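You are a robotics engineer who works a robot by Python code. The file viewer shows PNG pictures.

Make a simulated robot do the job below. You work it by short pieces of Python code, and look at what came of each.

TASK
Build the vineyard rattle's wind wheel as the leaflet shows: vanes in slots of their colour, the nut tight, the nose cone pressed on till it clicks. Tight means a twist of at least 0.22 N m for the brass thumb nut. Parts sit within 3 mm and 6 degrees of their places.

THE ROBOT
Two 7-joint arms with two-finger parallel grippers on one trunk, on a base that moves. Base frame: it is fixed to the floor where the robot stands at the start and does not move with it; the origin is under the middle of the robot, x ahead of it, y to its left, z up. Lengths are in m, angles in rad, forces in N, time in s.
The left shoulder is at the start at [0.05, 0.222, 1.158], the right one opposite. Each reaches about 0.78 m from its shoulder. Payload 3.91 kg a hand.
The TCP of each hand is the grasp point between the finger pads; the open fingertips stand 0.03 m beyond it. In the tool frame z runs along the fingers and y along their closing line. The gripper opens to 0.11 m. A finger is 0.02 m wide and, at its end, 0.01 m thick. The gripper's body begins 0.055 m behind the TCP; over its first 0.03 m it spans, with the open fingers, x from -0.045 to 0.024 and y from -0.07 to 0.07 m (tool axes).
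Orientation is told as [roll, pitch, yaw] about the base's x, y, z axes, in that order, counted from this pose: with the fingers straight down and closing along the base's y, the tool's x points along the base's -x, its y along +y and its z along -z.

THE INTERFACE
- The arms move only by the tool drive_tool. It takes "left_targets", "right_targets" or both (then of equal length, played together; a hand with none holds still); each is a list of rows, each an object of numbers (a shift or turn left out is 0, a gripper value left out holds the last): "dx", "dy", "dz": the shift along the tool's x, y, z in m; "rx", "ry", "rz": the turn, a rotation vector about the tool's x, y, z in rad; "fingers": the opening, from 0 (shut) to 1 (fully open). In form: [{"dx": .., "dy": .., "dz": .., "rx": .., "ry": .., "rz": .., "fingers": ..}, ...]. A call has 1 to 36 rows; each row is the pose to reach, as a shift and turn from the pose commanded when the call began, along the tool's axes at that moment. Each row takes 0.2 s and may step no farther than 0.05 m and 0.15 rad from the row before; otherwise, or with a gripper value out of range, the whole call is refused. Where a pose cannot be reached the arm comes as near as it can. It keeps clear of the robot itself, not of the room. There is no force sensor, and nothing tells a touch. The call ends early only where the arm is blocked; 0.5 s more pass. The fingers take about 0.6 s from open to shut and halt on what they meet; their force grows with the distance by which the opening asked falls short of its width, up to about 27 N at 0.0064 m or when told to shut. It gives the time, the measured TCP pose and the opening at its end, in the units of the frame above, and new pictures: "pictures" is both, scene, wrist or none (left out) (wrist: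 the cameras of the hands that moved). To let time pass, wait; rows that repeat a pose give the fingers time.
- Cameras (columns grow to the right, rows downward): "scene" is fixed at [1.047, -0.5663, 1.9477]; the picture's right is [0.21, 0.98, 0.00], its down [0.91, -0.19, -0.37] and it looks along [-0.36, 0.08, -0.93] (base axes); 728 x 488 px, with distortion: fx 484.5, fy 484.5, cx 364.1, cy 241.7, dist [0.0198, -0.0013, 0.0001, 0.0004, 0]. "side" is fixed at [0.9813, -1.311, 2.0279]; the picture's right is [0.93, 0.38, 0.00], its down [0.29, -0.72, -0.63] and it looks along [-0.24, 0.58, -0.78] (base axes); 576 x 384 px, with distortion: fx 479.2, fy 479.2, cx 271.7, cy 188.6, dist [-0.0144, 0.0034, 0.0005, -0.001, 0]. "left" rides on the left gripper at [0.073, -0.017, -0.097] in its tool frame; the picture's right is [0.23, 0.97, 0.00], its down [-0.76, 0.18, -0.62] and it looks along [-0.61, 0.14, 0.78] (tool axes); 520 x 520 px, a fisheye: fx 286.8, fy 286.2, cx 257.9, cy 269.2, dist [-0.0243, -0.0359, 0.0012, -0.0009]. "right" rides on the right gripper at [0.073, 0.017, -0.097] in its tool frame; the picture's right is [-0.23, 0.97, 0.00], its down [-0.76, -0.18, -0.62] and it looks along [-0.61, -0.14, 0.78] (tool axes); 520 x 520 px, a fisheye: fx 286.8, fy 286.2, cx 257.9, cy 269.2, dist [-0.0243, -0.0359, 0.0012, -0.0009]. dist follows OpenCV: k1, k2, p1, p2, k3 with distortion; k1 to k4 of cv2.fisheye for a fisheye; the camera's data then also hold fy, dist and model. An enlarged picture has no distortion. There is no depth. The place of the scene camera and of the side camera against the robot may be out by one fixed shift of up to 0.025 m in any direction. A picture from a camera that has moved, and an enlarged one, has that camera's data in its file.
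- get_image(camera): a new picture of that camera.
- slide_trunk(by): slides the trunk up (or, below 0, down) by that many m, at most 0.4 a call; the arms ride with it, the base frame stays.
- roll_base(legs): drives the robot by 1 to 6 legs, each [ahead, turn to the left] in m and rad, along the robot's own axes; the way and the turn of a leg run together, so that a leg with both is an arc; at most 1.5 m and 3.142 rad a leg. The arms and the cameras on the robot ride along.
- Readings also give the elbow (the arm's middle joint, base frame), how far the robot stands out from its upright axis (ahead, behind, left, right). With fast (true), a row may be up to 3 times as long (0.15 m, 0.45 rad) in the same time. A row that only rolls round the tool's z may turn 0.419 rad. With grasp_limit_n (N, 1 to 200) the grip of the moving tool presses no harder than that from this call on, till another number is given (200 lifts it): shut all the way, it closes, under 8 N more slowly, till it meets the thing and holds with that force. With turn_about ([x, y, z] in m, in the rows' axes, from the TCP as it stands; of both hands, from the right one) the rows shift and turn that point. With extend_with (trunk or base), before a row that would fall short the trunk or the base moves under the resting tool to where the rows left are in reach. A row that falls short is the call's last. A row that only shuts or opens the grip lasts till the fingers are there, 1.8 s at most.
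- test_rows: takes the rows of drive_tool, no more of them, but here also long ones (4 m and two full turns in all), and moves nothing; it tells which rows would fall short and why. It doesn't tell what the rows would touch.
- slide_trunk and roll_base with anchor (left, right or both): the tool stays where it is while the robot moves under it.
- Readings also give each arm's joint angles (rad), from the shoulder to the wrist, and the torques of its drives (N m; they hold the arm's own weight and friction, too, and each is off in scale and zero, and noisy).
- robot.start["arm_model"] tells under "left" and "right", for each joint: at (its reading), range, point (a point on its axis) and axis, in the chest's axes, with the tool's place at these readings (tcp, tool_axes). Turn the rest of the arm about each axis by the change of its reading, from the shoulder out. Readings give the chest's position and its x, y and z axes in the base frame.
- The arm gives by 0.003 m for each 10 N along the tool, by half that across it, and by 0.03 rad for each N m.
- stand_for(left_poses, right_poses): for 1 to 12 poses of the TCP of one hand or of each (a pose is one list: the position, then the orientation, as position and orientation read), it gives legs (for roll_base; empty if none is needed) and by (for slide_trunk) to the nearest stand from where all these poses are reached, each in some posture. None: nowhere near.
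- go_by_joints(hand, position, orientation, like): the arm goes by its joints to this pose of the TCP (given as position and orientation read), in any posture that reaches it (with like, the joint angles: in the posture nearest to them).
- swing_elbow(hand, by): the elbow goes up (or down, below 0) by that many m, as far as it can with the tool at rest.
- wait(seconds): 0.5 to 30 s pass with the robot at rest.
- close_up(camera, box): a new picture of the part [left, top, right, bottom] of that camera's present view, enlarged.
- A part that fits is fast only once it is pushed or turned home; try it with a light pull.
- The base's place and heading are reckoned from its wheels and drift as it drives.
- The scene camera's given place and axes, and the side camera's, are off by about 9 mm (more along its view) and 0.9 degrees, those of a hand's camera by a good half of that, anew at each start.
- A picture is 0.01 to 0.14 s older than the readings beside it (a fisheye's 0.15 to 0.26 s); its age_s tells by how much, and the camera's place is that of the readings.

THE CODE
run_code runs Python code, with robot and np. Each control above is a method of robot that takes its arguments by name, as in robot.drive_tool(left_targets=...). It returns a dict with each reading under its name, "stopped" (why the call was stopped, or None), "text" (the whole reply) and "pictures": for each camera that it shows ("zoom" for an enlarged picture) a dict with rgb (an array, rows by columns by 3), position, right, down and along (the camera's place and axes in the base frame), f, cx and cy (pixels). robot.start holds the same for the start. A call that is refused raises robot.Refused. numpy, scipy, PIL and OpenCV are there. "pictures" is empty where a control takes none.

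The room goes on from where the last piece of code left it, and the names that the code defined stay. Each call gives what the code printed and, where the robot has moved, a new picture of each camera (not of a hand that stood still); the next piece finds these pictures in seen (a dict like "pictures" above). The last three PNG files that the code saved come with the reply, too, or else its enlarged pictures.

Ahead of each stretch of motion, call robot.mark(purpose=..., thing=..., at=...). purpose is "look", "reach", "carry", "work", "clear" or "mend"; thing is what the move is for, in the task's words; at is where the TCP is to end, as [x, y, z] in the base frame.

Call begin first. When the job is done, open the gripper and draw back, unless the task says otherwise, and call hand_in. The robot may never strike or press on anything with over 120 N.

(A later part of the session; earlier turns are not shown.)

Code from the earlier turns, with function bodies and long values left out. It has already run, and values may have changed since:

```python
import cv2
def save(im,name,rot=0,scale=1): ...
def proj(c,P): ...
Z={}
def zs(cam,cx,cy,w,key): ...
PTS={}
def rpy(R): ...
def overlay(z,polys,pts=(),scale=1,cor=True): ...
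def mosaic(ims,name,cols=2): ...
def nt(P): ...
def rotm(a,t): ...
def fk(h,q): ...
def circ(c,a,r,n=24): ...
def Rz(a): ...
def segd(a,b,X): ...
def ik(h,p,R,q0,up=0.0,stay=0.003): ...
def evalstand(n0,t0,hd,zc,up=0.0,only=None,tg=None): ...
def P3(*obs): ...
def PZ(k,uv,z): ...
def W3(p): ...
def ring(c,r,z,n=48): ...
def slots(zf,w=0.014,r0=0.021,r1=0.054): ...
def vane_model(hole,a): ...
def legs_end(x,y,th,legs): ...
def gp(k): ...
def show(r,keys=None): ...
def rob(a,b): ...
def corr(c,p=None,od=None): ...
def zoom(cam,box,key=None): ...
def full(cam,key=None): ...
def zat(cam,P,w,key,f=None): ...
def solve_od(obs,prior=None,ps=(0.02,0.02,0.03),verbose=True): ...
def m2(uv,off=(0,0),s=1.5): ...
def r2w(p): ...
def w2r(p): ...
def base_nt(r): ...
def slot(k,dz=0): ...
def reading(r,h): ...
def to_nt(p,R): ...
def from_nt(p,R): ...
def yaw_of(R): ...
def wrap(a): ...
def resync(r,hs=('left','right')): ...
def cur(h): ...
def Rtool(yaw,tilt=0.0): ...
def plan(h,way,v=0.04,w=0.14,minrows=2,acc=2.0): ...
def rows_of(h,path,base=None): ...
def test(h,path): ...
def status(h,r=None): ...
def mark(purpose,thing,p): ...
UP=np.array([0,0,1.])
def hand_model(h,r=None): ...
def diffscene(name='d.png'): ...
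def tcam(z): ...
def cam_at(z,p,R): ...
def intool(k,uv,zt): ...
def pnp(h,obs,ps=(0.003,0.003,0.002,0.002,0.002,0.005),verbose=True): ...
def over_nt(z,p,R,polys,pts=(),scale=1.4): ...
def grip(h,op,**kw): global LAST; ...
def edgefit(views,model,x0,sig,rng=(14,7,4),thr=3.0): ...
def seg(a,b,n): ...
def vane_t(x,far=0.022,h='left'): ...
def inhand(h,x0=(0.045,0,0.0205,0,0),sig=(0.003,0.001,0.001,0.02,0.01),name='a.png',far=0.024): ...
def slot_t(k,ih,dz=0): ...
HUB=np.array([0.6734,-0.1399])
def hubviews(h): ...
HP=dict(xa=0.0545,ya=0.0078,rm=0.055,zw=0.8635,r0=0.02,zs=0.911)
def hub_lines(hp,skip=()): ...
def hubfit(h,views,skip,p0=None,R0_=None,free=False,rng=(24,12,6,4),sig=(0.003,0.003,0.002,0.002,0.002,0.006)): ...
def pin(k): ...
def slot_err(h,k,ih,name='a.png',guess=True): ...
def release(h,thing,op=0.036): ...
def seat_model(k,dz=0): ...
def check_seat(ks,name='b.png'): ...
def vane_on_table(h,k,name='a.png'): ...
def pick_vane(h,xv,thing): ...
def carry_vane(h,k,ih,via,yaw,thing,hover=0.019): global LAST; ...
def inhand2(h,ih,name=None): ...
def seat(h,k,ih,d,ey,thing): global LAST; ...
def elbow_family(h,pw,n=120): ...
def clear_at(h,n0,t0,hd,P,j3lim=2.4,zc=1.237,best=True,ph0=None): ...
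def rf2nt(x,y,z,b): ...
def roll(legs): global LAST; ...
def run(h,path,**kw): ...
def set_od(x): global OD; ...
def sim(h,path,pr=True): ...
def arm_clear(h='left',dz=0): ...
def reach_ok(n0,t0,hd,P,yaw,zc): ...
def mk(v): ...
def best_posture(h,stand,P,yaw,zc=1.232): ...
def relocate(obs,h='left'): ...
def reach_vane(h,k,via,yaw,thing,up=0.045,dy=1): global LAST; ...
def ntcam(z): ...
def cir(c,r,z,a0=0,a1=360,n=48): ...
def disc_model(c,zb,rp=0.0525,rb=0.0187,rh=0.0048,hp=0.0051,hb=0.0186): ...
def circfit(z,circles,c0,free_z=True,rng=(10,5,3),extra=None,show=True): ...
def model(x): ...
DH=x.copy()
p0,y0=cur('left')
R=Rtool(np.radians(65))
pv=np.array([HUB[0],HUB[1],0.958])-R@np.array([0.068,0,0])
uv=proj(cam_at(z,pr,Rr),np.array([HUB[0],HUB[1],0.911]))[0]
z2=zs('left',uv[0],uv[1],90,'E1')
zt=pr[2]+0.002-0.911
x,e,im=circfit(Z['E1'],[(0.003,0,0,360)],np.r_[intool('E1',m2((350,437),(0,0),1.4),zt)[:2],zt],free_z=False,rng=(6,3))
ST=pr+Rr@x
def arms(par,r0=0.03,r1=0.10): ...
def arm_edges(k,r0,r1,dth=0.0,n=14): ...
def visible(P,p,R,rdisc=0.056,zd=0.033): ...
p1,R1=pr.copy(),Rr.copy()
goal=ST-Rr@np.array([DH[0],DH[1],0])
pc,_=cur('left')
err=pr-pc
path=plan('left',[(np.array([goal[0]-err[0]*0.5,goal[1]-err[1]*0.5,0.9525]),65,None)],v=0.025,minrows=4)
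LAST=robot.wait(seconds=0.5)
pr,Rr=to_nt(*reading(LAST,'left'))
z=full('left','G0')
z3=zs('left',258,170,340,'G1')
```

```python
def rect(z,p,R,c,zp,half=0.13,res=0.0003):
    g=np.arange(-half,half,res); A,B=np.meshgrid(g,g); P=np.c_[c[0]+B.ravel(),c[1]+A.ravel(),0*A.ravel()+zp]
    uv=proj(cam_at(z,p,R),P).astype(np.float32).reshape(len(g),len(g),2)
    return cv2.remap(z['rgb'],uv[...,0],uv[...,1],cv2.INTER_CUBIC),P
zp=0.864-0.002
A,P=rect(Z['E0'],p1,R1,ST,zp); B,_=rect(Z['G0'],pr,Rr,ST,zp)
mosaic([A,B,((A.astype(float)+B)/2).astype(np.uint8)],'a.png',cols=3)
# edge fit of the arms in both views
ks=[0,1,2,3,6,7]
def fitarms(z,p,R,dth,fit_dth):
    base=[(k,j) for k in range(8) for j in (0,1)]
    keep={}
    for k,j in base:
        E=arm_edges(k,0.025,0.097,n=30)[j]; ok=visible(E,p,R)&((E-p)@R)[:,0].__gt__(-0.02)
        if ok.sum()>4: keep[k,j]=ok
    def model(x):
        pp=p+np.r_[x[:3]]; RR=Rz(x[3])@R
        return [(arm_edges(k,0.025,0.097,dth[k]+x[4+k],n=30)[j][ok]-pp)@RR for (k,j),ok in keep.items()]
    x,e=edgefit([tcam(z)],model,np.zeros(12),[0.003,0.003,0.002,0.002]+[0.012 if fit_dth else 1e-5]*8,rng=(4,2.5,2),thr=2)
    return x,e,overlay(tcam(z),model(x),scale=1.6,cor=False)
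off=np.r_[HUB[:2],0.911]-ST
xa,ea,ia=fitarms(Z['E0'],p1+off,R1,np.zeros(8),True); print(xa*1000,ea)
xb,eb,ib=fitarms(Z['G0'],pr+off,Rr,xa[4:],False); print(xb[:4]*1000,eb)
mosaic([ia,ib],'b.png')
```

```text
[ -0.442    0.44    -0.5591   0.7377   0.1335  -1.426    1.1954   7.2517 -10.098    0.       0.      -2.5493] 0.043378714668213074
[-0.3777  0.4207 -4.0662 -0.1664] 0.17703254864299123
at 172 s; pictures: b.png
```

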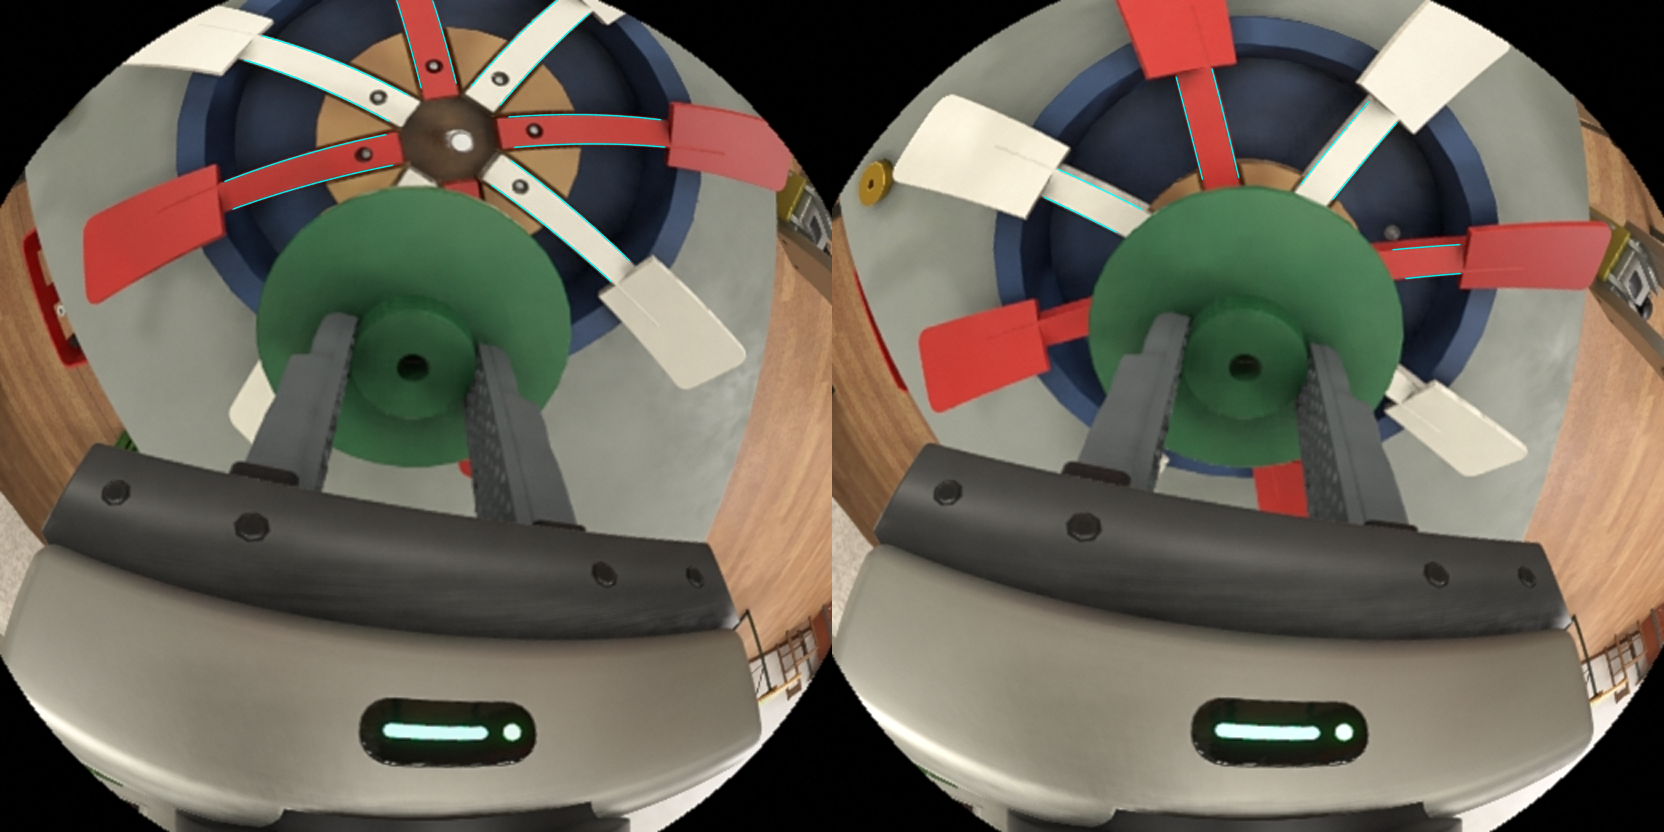

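View /tmp/a.png

```text
The path /tmp/a.png does not exist. Please provide a valid path.
```

```python
import os; print(os.getcwd())
C=np.dstack([A[...,1],B[...,1],B[...,1]]); D=np.dstack([A[...,0],B[...,0],B[...,0]])
mosaic([C,D],'c.png')
```

```text
/workdir/runs/start0
at 172 s; pictures: c.png
```

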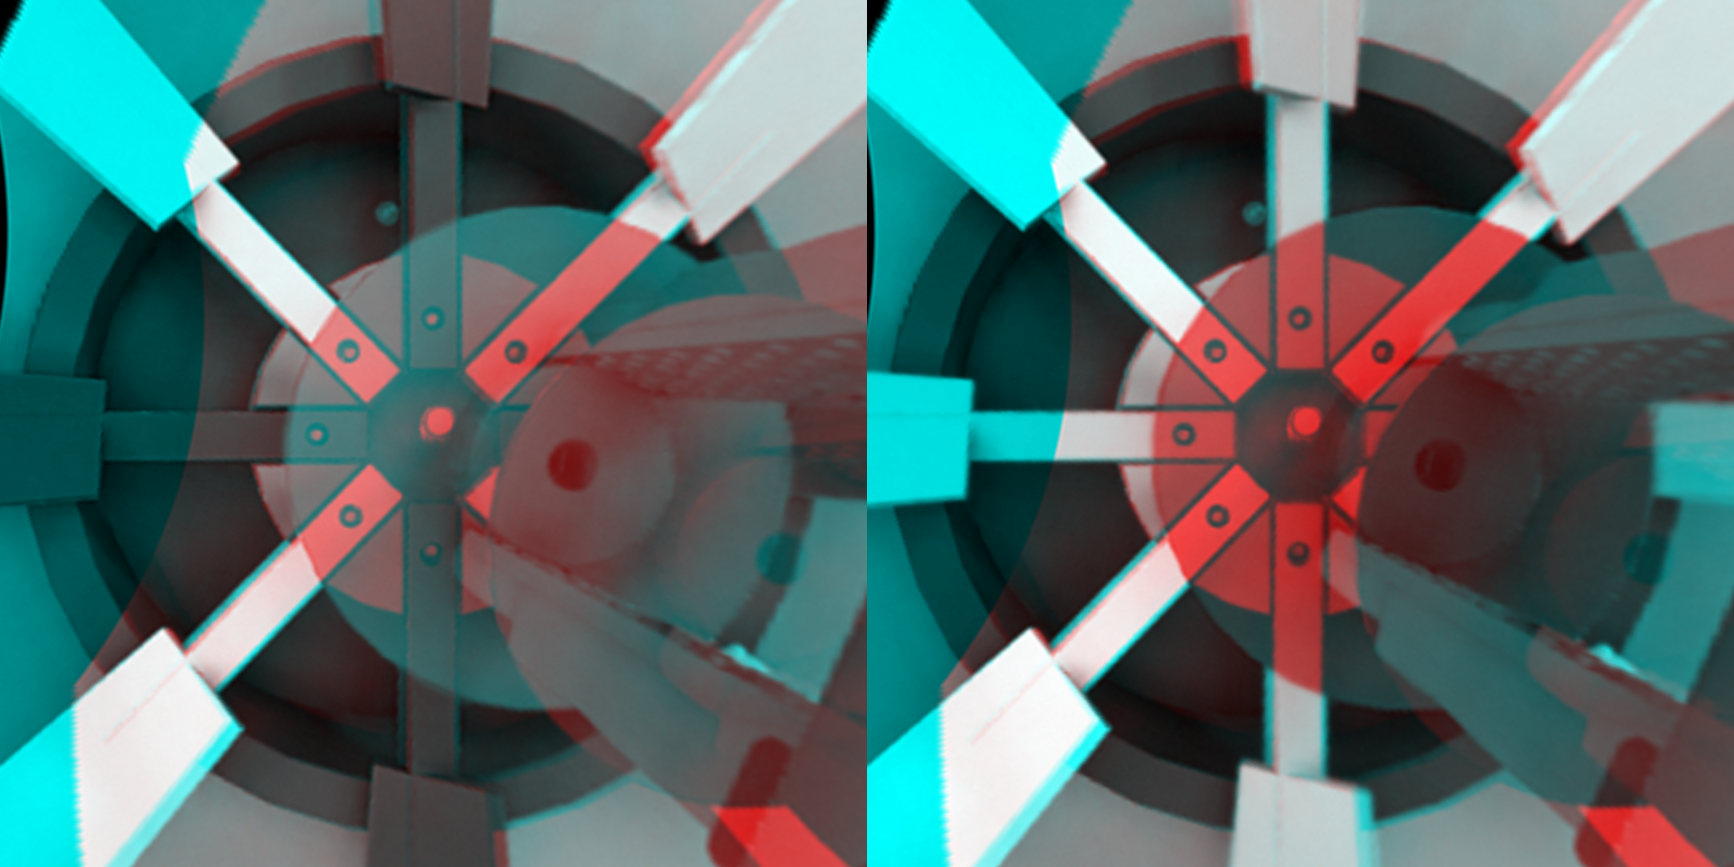

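```python
pc,_=cur('left')
path=plan('left',[(np.array([pc[0],pc[1]-0.0003,0.939]),65,None)],v=0.006,minrows=3,acc=1.0)
run('left',path)
pr,Rr=to_nt(*reading(LAST,'left')); print('hole minus stud mm',(pr+Rr@np.array([DH[0],DH[1],0.0373])-ST)*1000)
uv=proj(tcam(Z['G0']),np.array([0,0,0.025]))[0]
z2=zs('left',uv[0],uv[1],280,'D6')
def dmodel(x): return [cir(x[:2],0.0517,x[2]+0.0135,-70,70),cir(x[:2],0.0185,x[2],-60,60),cir(x[:2],0.0185,x[2],130,230),cir(x[:2],0.00474,x[2],n=24)]
x,e=edgefit([tcam(z2)],dmodel,DH,[0.004,0.004,0.002],rng=(6,3),thr=1.5); print(x,DH,e)
save(overlay(tcam(z2),dmodel(DH),scale=1.8,cor=False),'a.png')
```

```text
NOTE ["left joints allow a turn about the tool's z of: [2.443, -3.316]"]
left t 173.4 at [ 0.6732 -0.1374  0.9392] yaw 65.09 err mm [-0.5  1.3  0.2] mrad [-2. -0.  2.] open 0.0368 
  q [1.339, 1.295, -1.682, 2.136, -1.808, 1.323, -0.447] elbow [0.6515 0.1384 1.2058] chest z 1.2293 tq [7.04, 1.82, 5.17, 0.35, -0.04, 0.03, 0.05]
hole minus stud mm [ 0.5885  0.2001 -7.2342]
[ 0.0024 -0.0001  0.0187] [ 0.0021 -0.0001  0.0187] 0.5693559135725871
at 173 s; pictures: scene, left, side, a.png
```

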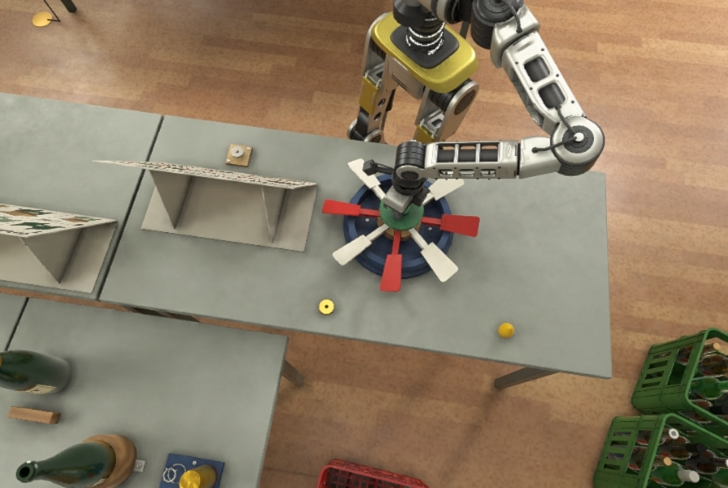

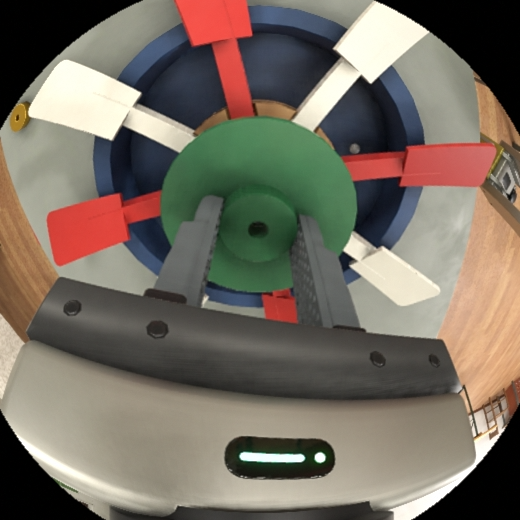

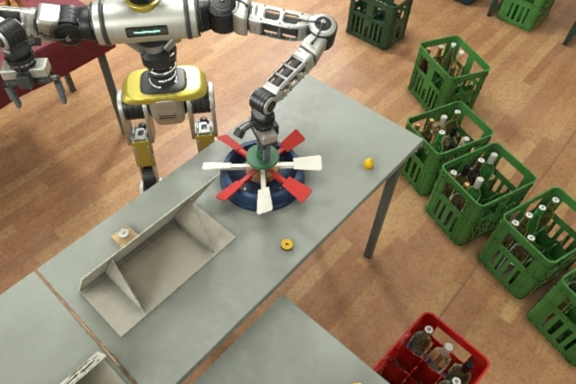

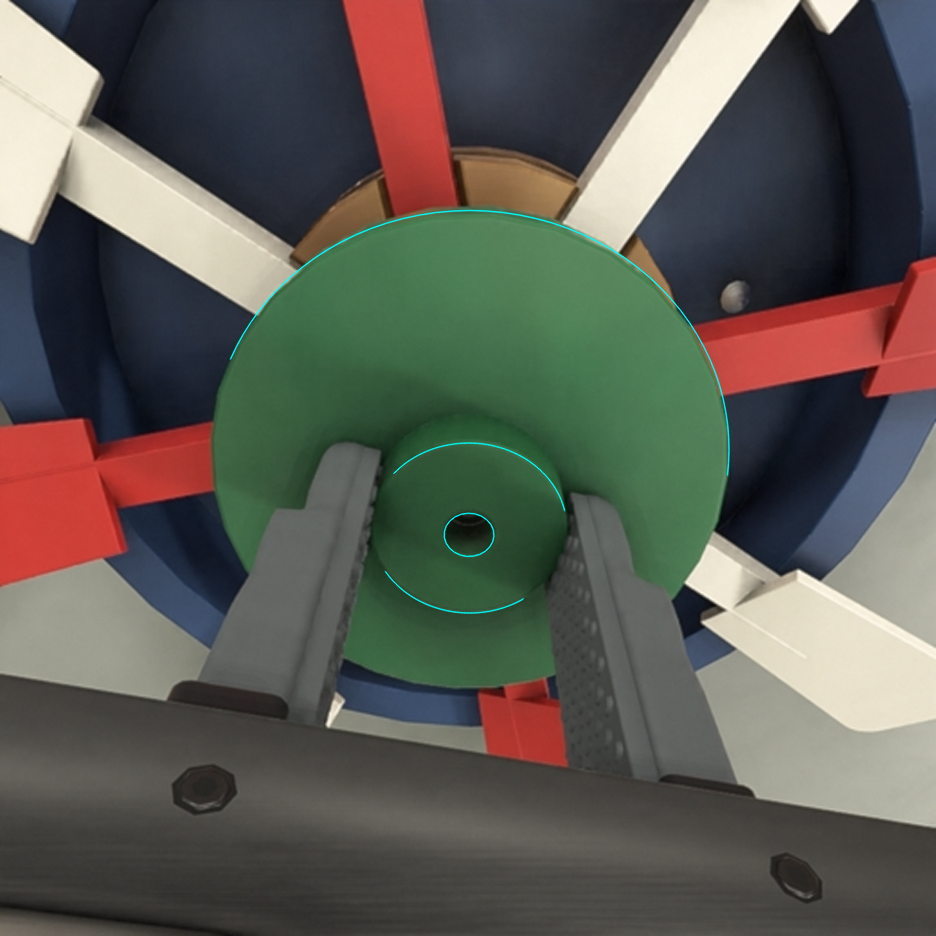

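```python
pc,_=cur('left')
path=plan('left',[(np.array([pc[0]-0.0005,pc[1],0.8998]),65,None)],v=0.01,minrows=3,acc=1.5)
run('left',path); LAST=robot.wait(seconds=0.5); status('left')
pr,Rr=to_nt(*reading(LAST,'left')); print('hole minus stud mm',(pr+Rr@np.array([DH[0],DH[1],0.0373])-ST)*1000)
z2=zs('left',uv[0],uv[1],280,'D7')
save(overlay(tcam(z2),dmodel(DH),scale=1.8,cor=False),'a.png')
a=zoom('scene',[345,180,455,253],'C1'); b=zoom('side',[218,138,308,198],'C2')
M=[ring(HUB,0.052,0.864+0.0051),ring(HUB,0.0186,0.864+0.0186),ring(HUB,0.003,0.911)]
mosaic([overlay(a,M,scale=1.2),overlay(b,M,scale=1.5)],'b.png')
```

```text
NOTE ["left joints allow a turn about the tool's z of: [2.618, -3.491]"]
left t 174.9 at [ 0.6714 -0.1372  0.9025] yaw 65.21 err mm [-1.8  1.6  2.7] mrad [ 0. -1.  4.] open 0.0368 
  q [1.26, 1.257, -1.716, 2.087, -1.887, 1.239, -0.429] elbow [0.6556 0.1338 1.1934] chest z 1.2294 tq [3.74, 0.78, 2.6, -0.3, -0.2, -0.45, 0.14]
left t 175.4 at [ 0.6714 -0.1372  0.9025] yaw 65.21 err mm [-1.8  1.6  2.7] mrad [ 0. -1.  4.] open 0.0368 
  q [1.26, 1.257, -1.716, 2.087, -1.885, 1.241, -0.429] elbow [0.6556 0.1338 1.1934] chest z 1.2292 tq [4.58, 1.82, 2.87, 0.12, -0.13, -0.46, 0.1]
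hole minus stud mm [ -1.1782   0.5567 -43.9405]
at 175 s; pictures: scene, left, side, a.png, b.png
```

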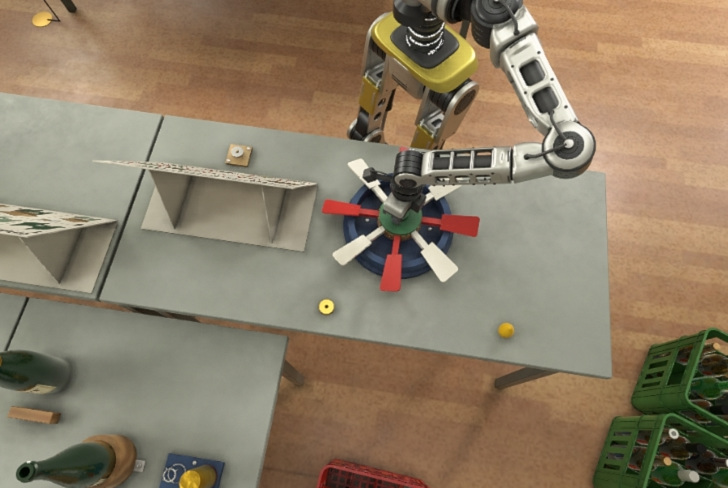

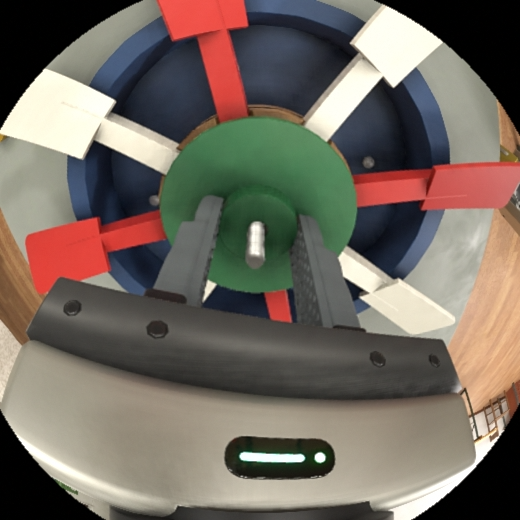

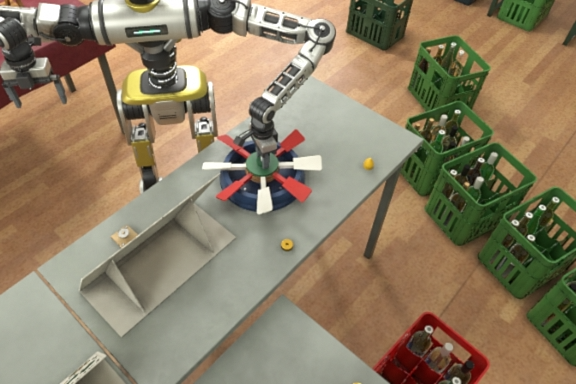

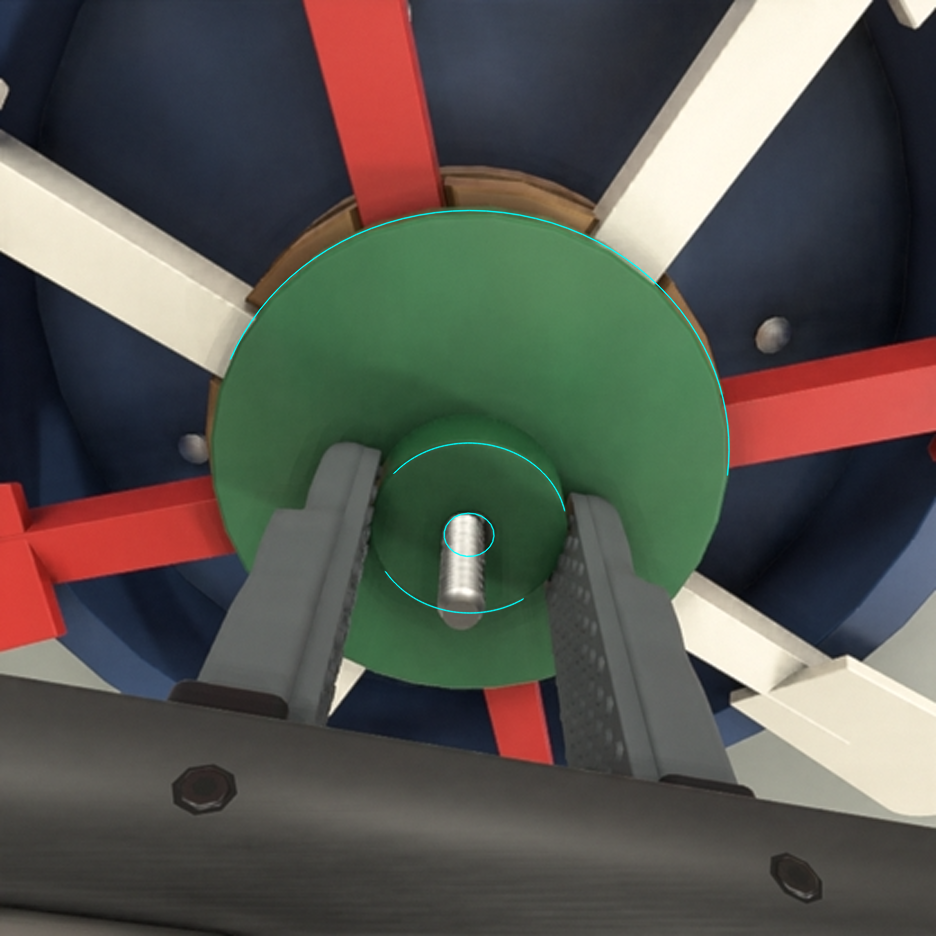

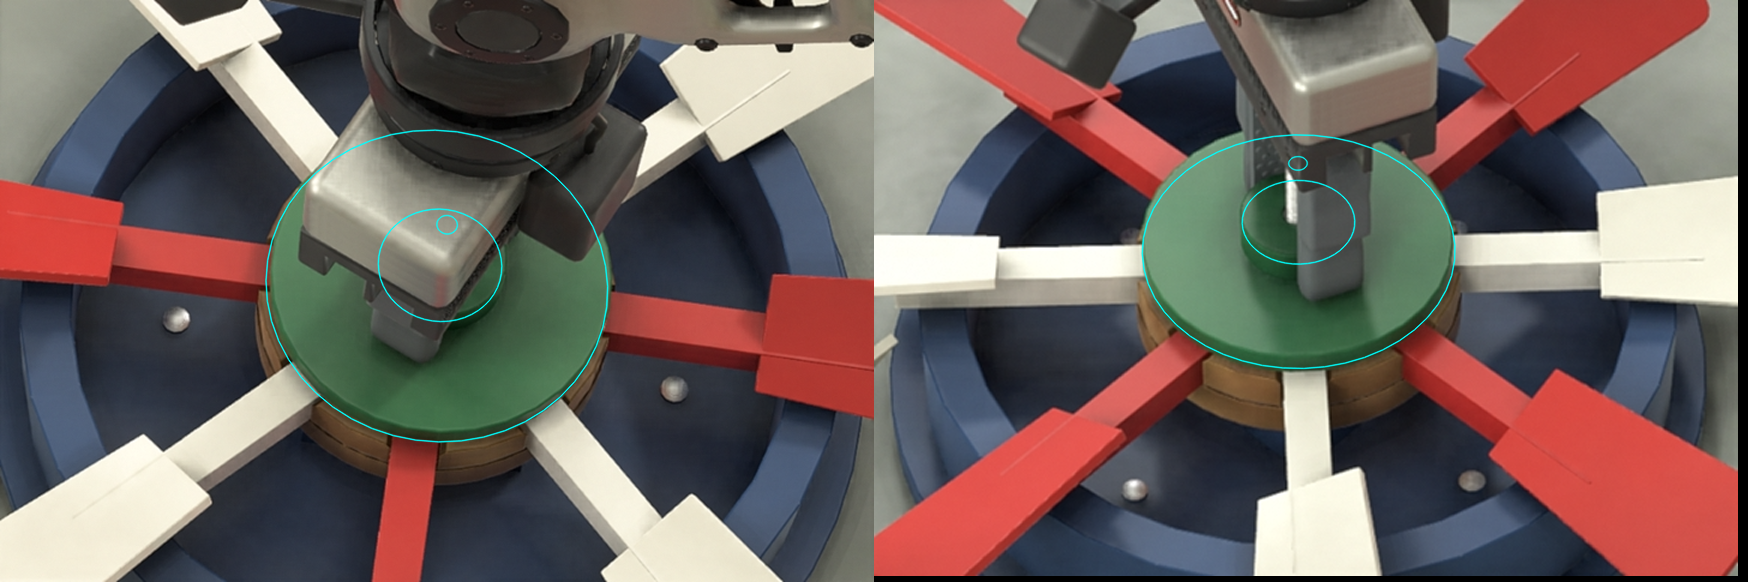

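```python
a=zat('scene',W3([HUB[0]+0.04,HUB[1],0.864]),45,'C3'); b=zat('side',W3([HUB[0]+0.03,HUB[1]-0.03,0.864]),36,'C4')
c=zs('left',262,125,130,'C5')
mosaic([cv2.resize(a['rgb'],None,fx=1.2,fy=1.2,interpolation=cv2.INTER_CUBIC),cv2.resize(b['rgb'],None,fx=1.5,fy=1.5,interpolation=cv2.INTER_CUBIC),c['rgb'],overlay(b,[ring(HUB,0.055,0.864),ring(HUB,0.055,0.852),ring(HUB,0.052,0.864)],scale=1.5)],'a.png')
print(HP)
```

```text
{'xa': 0.0545, 'ya': 0.0078, 'rm': 0.0549, 'zw': 0.864, 'r0': 0.01995, 'zs': 0.9115}
at 175 s; pictures: a.png
```

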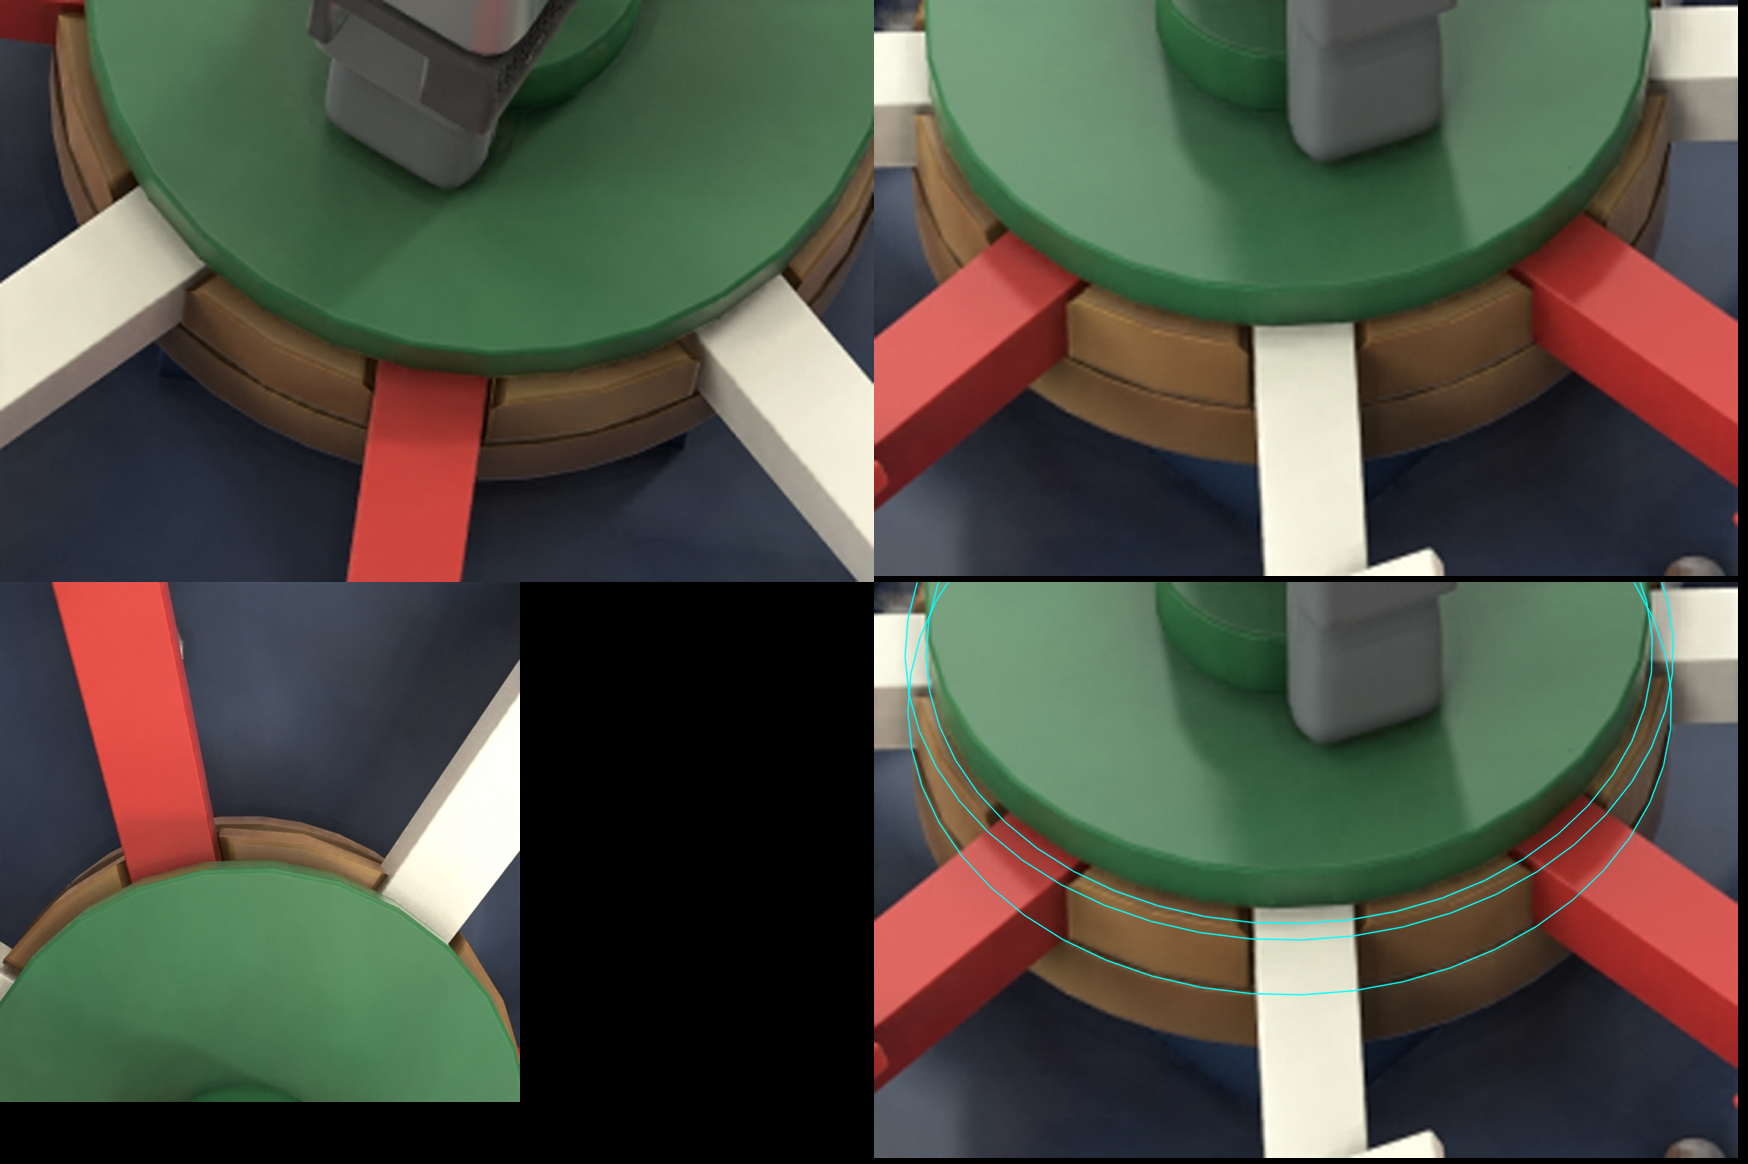

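```python
release('left','green disc',op=0.05); LAST=robot.wait(seconds=0.5); status('left')
b2=zat('side',W3([HUB[0]+0.03,HUB[1]-0.03,0.864]),36,'C6')
pr,Rr=to_nt(*reading(LAST,'left'))
z2=zs('left',uv[0],uv[1],280,'D8')
x,e=edgefit([tcam(z2)],dmodel,DH,[0.004,0.004,0.002],rng=(6,3),thr=1.5); print(x,DH,e, 'bottom z reading', pr[2]-x[2]-0.0186)
mosaic([cv2.resize(b['rgb'],None,fx=1.5,fy=1.5,interpolation=cv2.INTER_CUBIC),cv2.resize(b2['rgb'],None,fx=1.5,fy=1.5,interpolation=cv2.INTER_CUBIC),overlay(tcam(z2),dmodel(x),scale=1.4,cor=False)],'a.png')
```

```text
left opening 0.0486 t 176.0 
left t 176.5 at [ 0.6742 -0.1387  0.9047] yaw 65.21 err mm [0.9 0.1 4.9] mrad [ 0. -2.  4.] open 0.0491 
  q [1.262, 1.253, -1.714, 2.08, -1.883, 1.241, -0.433] elbow [0.6555 0.1312 1.192 ] chest z 1.2295 tq [2.99, 1.25, 1.61, 1.68, 0.65, 0.12, 0.09]
[0.0027 0.0004 0.0177] [ 0.0021 -0.0001  0.0187] 1.2389698283486228 bottom z reading 0.8683797044837342
at 177 s; pictures: scene, left, side, a.png
```

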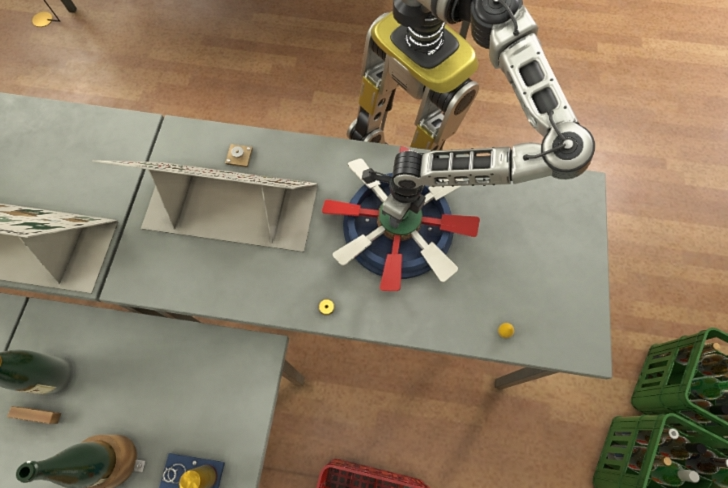

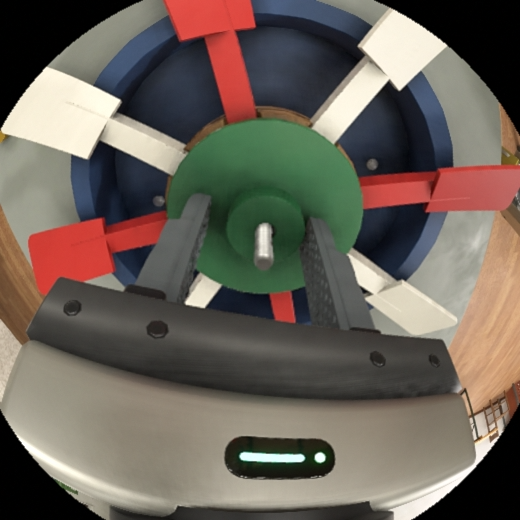

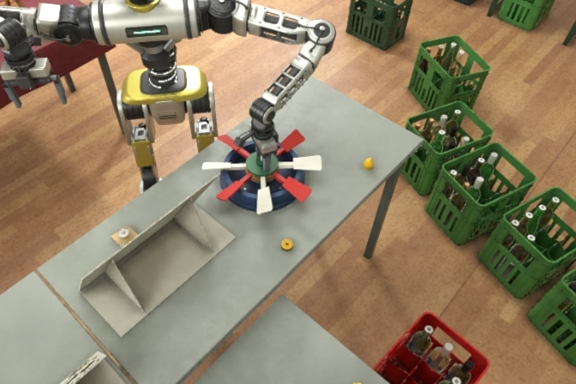

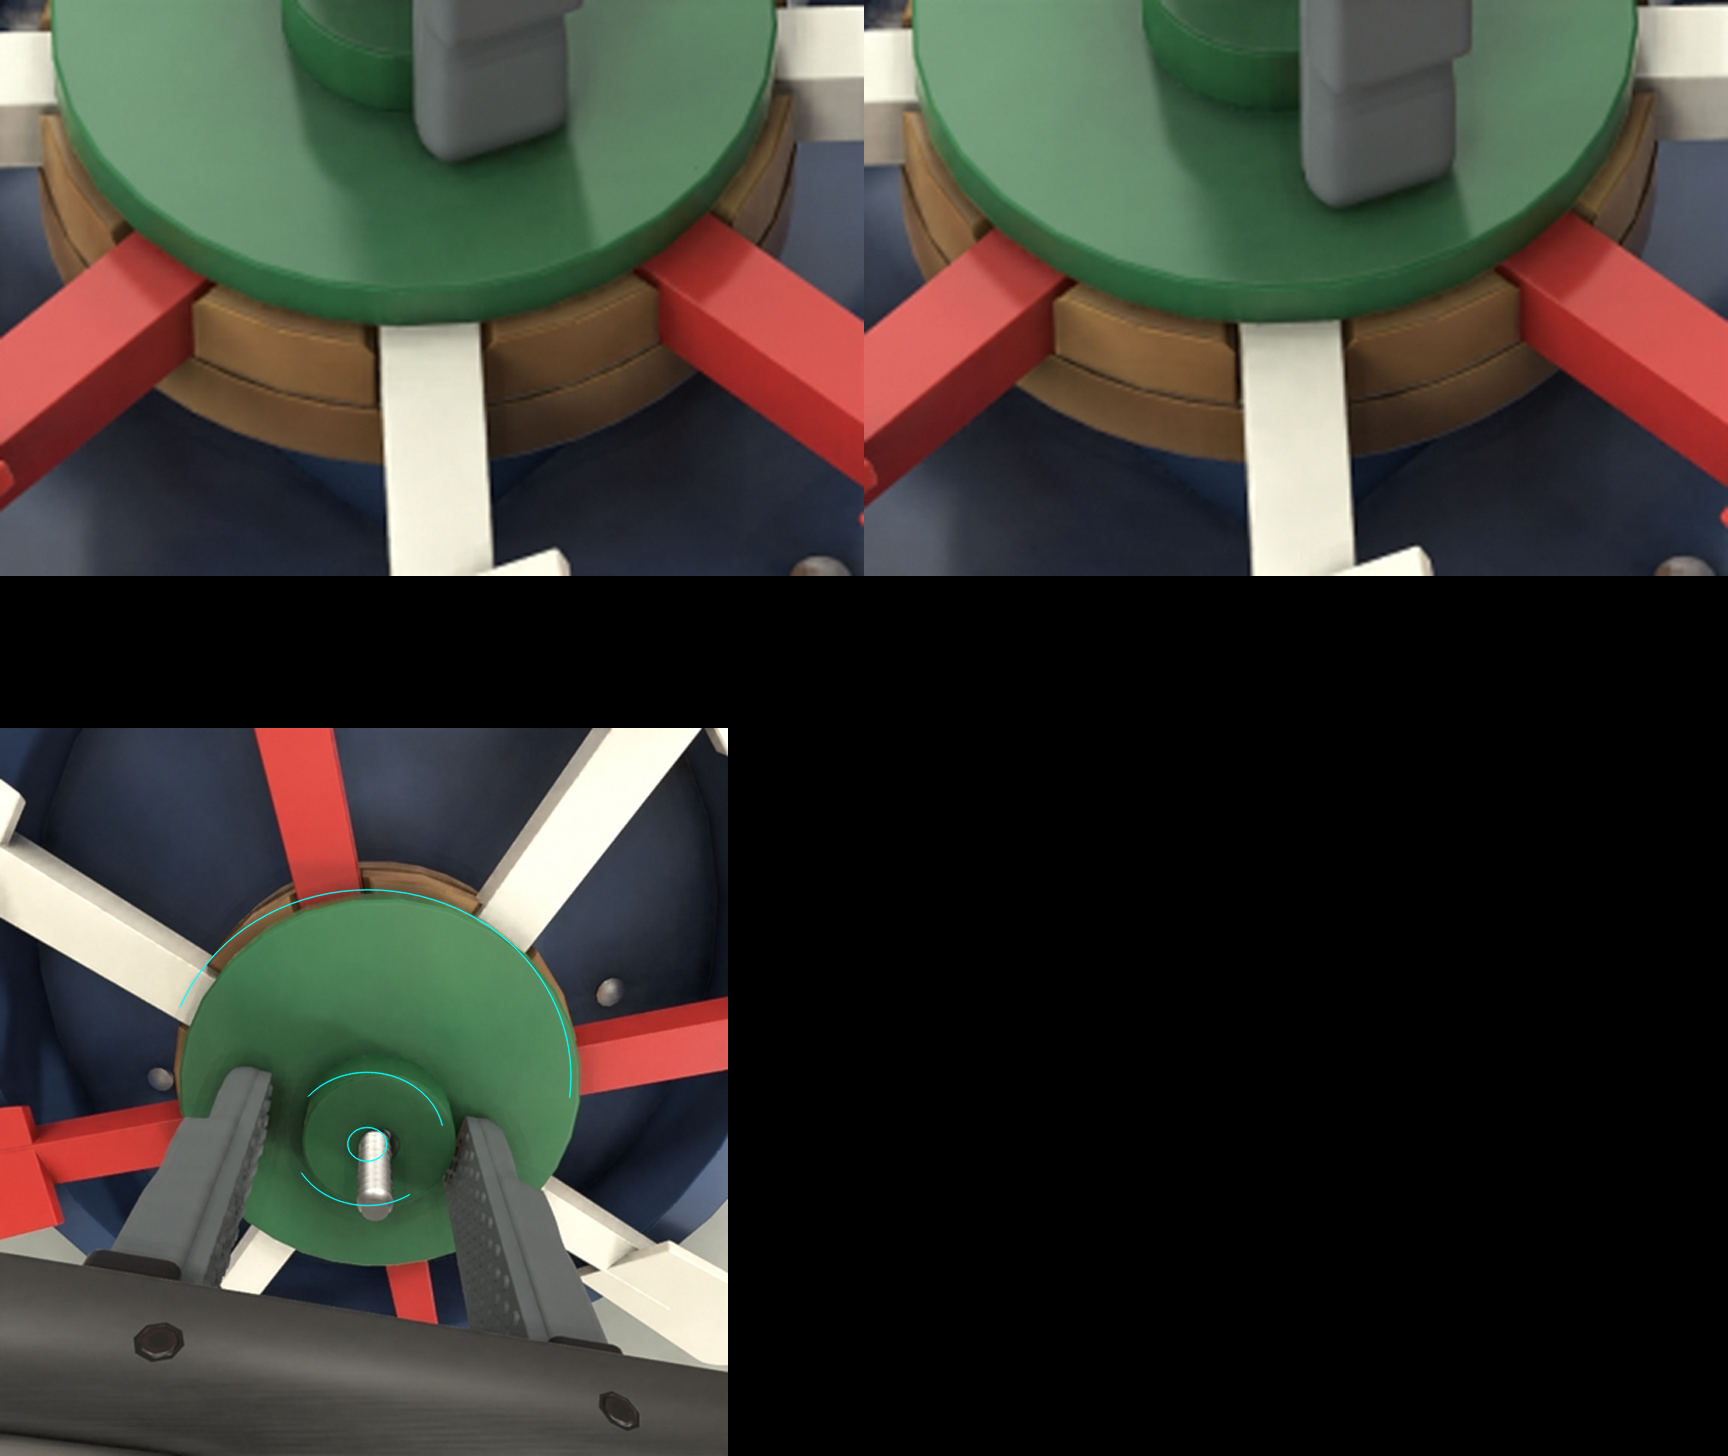

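```python
WASH=nt(PTS['wash']); NUT=nt(PTS['nut']); CONE=nt(PTS['cone']); print(WASH,NUT,CONE)
b=base_nt(LAST); print(b,np.degrees(b[2]))
for hd in (-52,-55,-58,-61):
    st=(b[0],b[1],hd); print('hd',hd)
    for nm,P,yaw in [('wash',[WASH[0],WASH[1],0.848],90),('nut',[NUT[0],NUT[1],0.833],150),('cone',[CONE[0],CONE[1],0.834],120),('stud',[HUB[0],HUB[1],0.93],120)]:
        r=best_posture('left',st,P,yaw,zc=1.229)
        if r is None: print('  ',nm,'none'); continue
        _,_,Pj,_=fk('left',r[1]) if False else (0,0,0,0)
        print('  ',nm,round(r[0],2),np.round(r[1],2))
a=zat('scene',PTS['wash'],40,'W1z'); bb=zat('side',PTS['wash'],34,'W2z')
M=[ring(WASH,0.016,WASH[2]),ring(WASH,0.0045,WASH[2])]
mosaic([overlay(a,M,scale=1.2),overlay(bb,M,scale=1.5)],'a.png')
```

```text
[ 0.5318 -0.5888  0.8231] [ 0.9072 -0.2828  0.8115] [0.9005 0.1414 0.8397]
(np.float64(0.22151913124211975), np.float64(-0.15472632547386408), np.float64(-0.6829026165608109)) -39.12743774737522
hd -52
   wash 0.23 [ 1.2  -0.17 -1.59  0.55 -1.81  1.29  0.1 ]
   nut 0.6 [ 0.9   0.66 -0.71  0.64 -2.19  1.38  0.2 ]
   cone 0.63 [ 0.9   1.51 -1.93  0.82 -0.75  0.86 -1.14]
   stud 0.24 [ 1.8   1.66 -2.24  2.28 -1.88  1.26  0.53]
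hd -55
   wash 0.35 [ 1.2  -0.05 -1.59  0.71 -1.82  1.29  0.18]
   nut 0.71 [ 1.2   0.86 -1.72  0.74 -1.41  1.1   0.3 ]
   cone 0.52 [ 0.9   1.55 -2.05  0.83 -0.59  0.83 -1.22]
   stud 0.21 [ 1.8   1.78 -2.23  2.31 -1.91  1.29  0.51]
hd -58
   wash 0.46 [ 1.2   0.06 -1.59  0.83 -1.83  1.3   0.25]
   nut 0.79 [ 1.2   0.96 -1.75  0.82 -1.39  1.07  0.33]
   cone 0.38 [ 0.9   1.58 -2.18  0.82 -0.41  0.8  -1.32]
   stud 0.18 [ 1.8   1.89 -2.22  2.33 -1.93  1.32  0.47]
hd -61
   wash 0.56 [ 1.2   0.16 -1.59  0.93 -1.83  1.3   0.31]
   nut 0.81 [ 0.9   1.04 -1.2   0.89 -1.69  1.2   0.36]
   cone 0.23 [ 0.9   1.59 -2.34  0.8  -0.18  0.79 -1.44]
   stud 0.16 [ 1.8   2.01 -2.21  2.35 -1.95  1.34  0.43]
at 177 s; pictures: a.png
```

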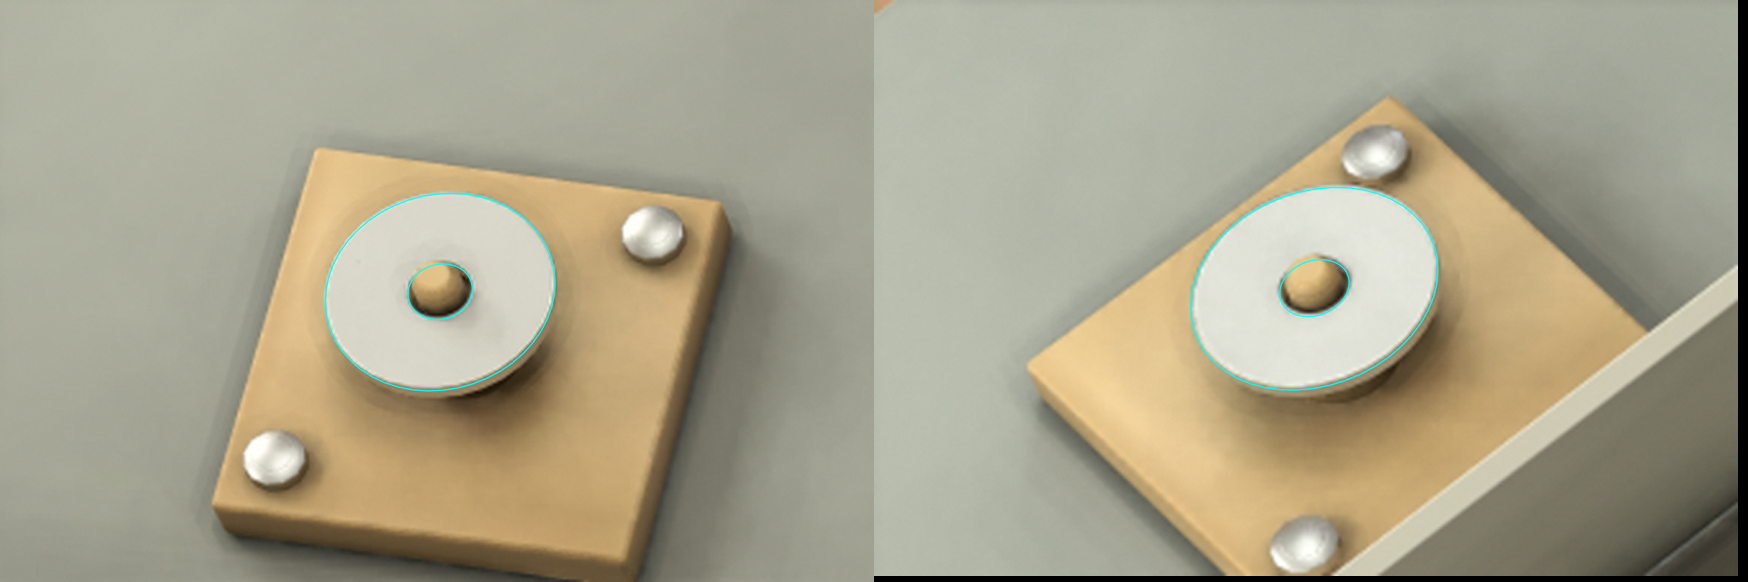

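```python
p0,y0=cur('left')
path=plan('left',[(p0+UP*0.055,y0,0.05),(np.array([0.645,-0.155,0.98]),None,None),(np.array([0.61,-0.18,0.98]),100,0.05)]); test('left',path); sim('left',path)
mark('clear','green disc',[0.61,-0.18,0.98])
run('left',path)
a=zoom('scene',[345,180,455,253],'C1'); b=zoom('side',[218,138,308,198],'C2')
M=[ring(HUB,0.052,0.866+0.0055),ring(HUB,0.0186,0.866+0.0186),ring(HUB,0.003,0.911)]
mosaic([overlay(a,M,scale=1.2),overlay(b,M,scale=1.5)],'b.png')
```

```text
8 rows; every row is in reach
[ 0.6733 -0.1387  0.9096] 65 [ 1.27  1.25 -1.71  2.1  -1.88  1.26 -0.43] e 0.000 elbow [0.66 0.13 1.19] clear arm 0.236 hand 0.147
[ 0.6541 -0.1495  0.9774] 77 [ 1.4   1.27 -1.62  2.23 -1.74  1.43 -0.15] e 0.000 elbow [0.66 0.14 1.21] clear arm 0.252 hand 0.150
[ 0.614  -0.1769  0.98  ] 98 [ 1.41  1.15 -1.63  2.3  -1.76  1.46  0.42] e 0.000 elbow [0.67 0.1  1.21] clear arm 0.247 hand 0.134
[ 0.61 -0.18  0.98] 100 [ 1.41  1.13 -1.63  2.31 -1.76  1.46  0.47] e 0.000 elbow [0.68 0.1  1.2 ] clear arm 0.247 hand 0.132
min clear [0.2364 0.1319]
NOTE ["left joints allow a turn about the tool's z of: [3.491, -2.443]"]
left t 178.4 at [ 0.6091 -0.1799  0.9789] yaw 99.76 err mm [-0.9  0.1 -1.1] mrad [-1. -4. -4.] open 0.0498 
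  q [1.401, 1.143, -1.62, 2.309, -1.765, 1.468, 0.464] elbow [0.6724 0.101  1.2019] chest z 1.2275 tq [7.46, 1.3, 4.83, 0.54, -0.1, 0.02, 0.05]
at 178 s; pictures: scene, left, side, b.png
```

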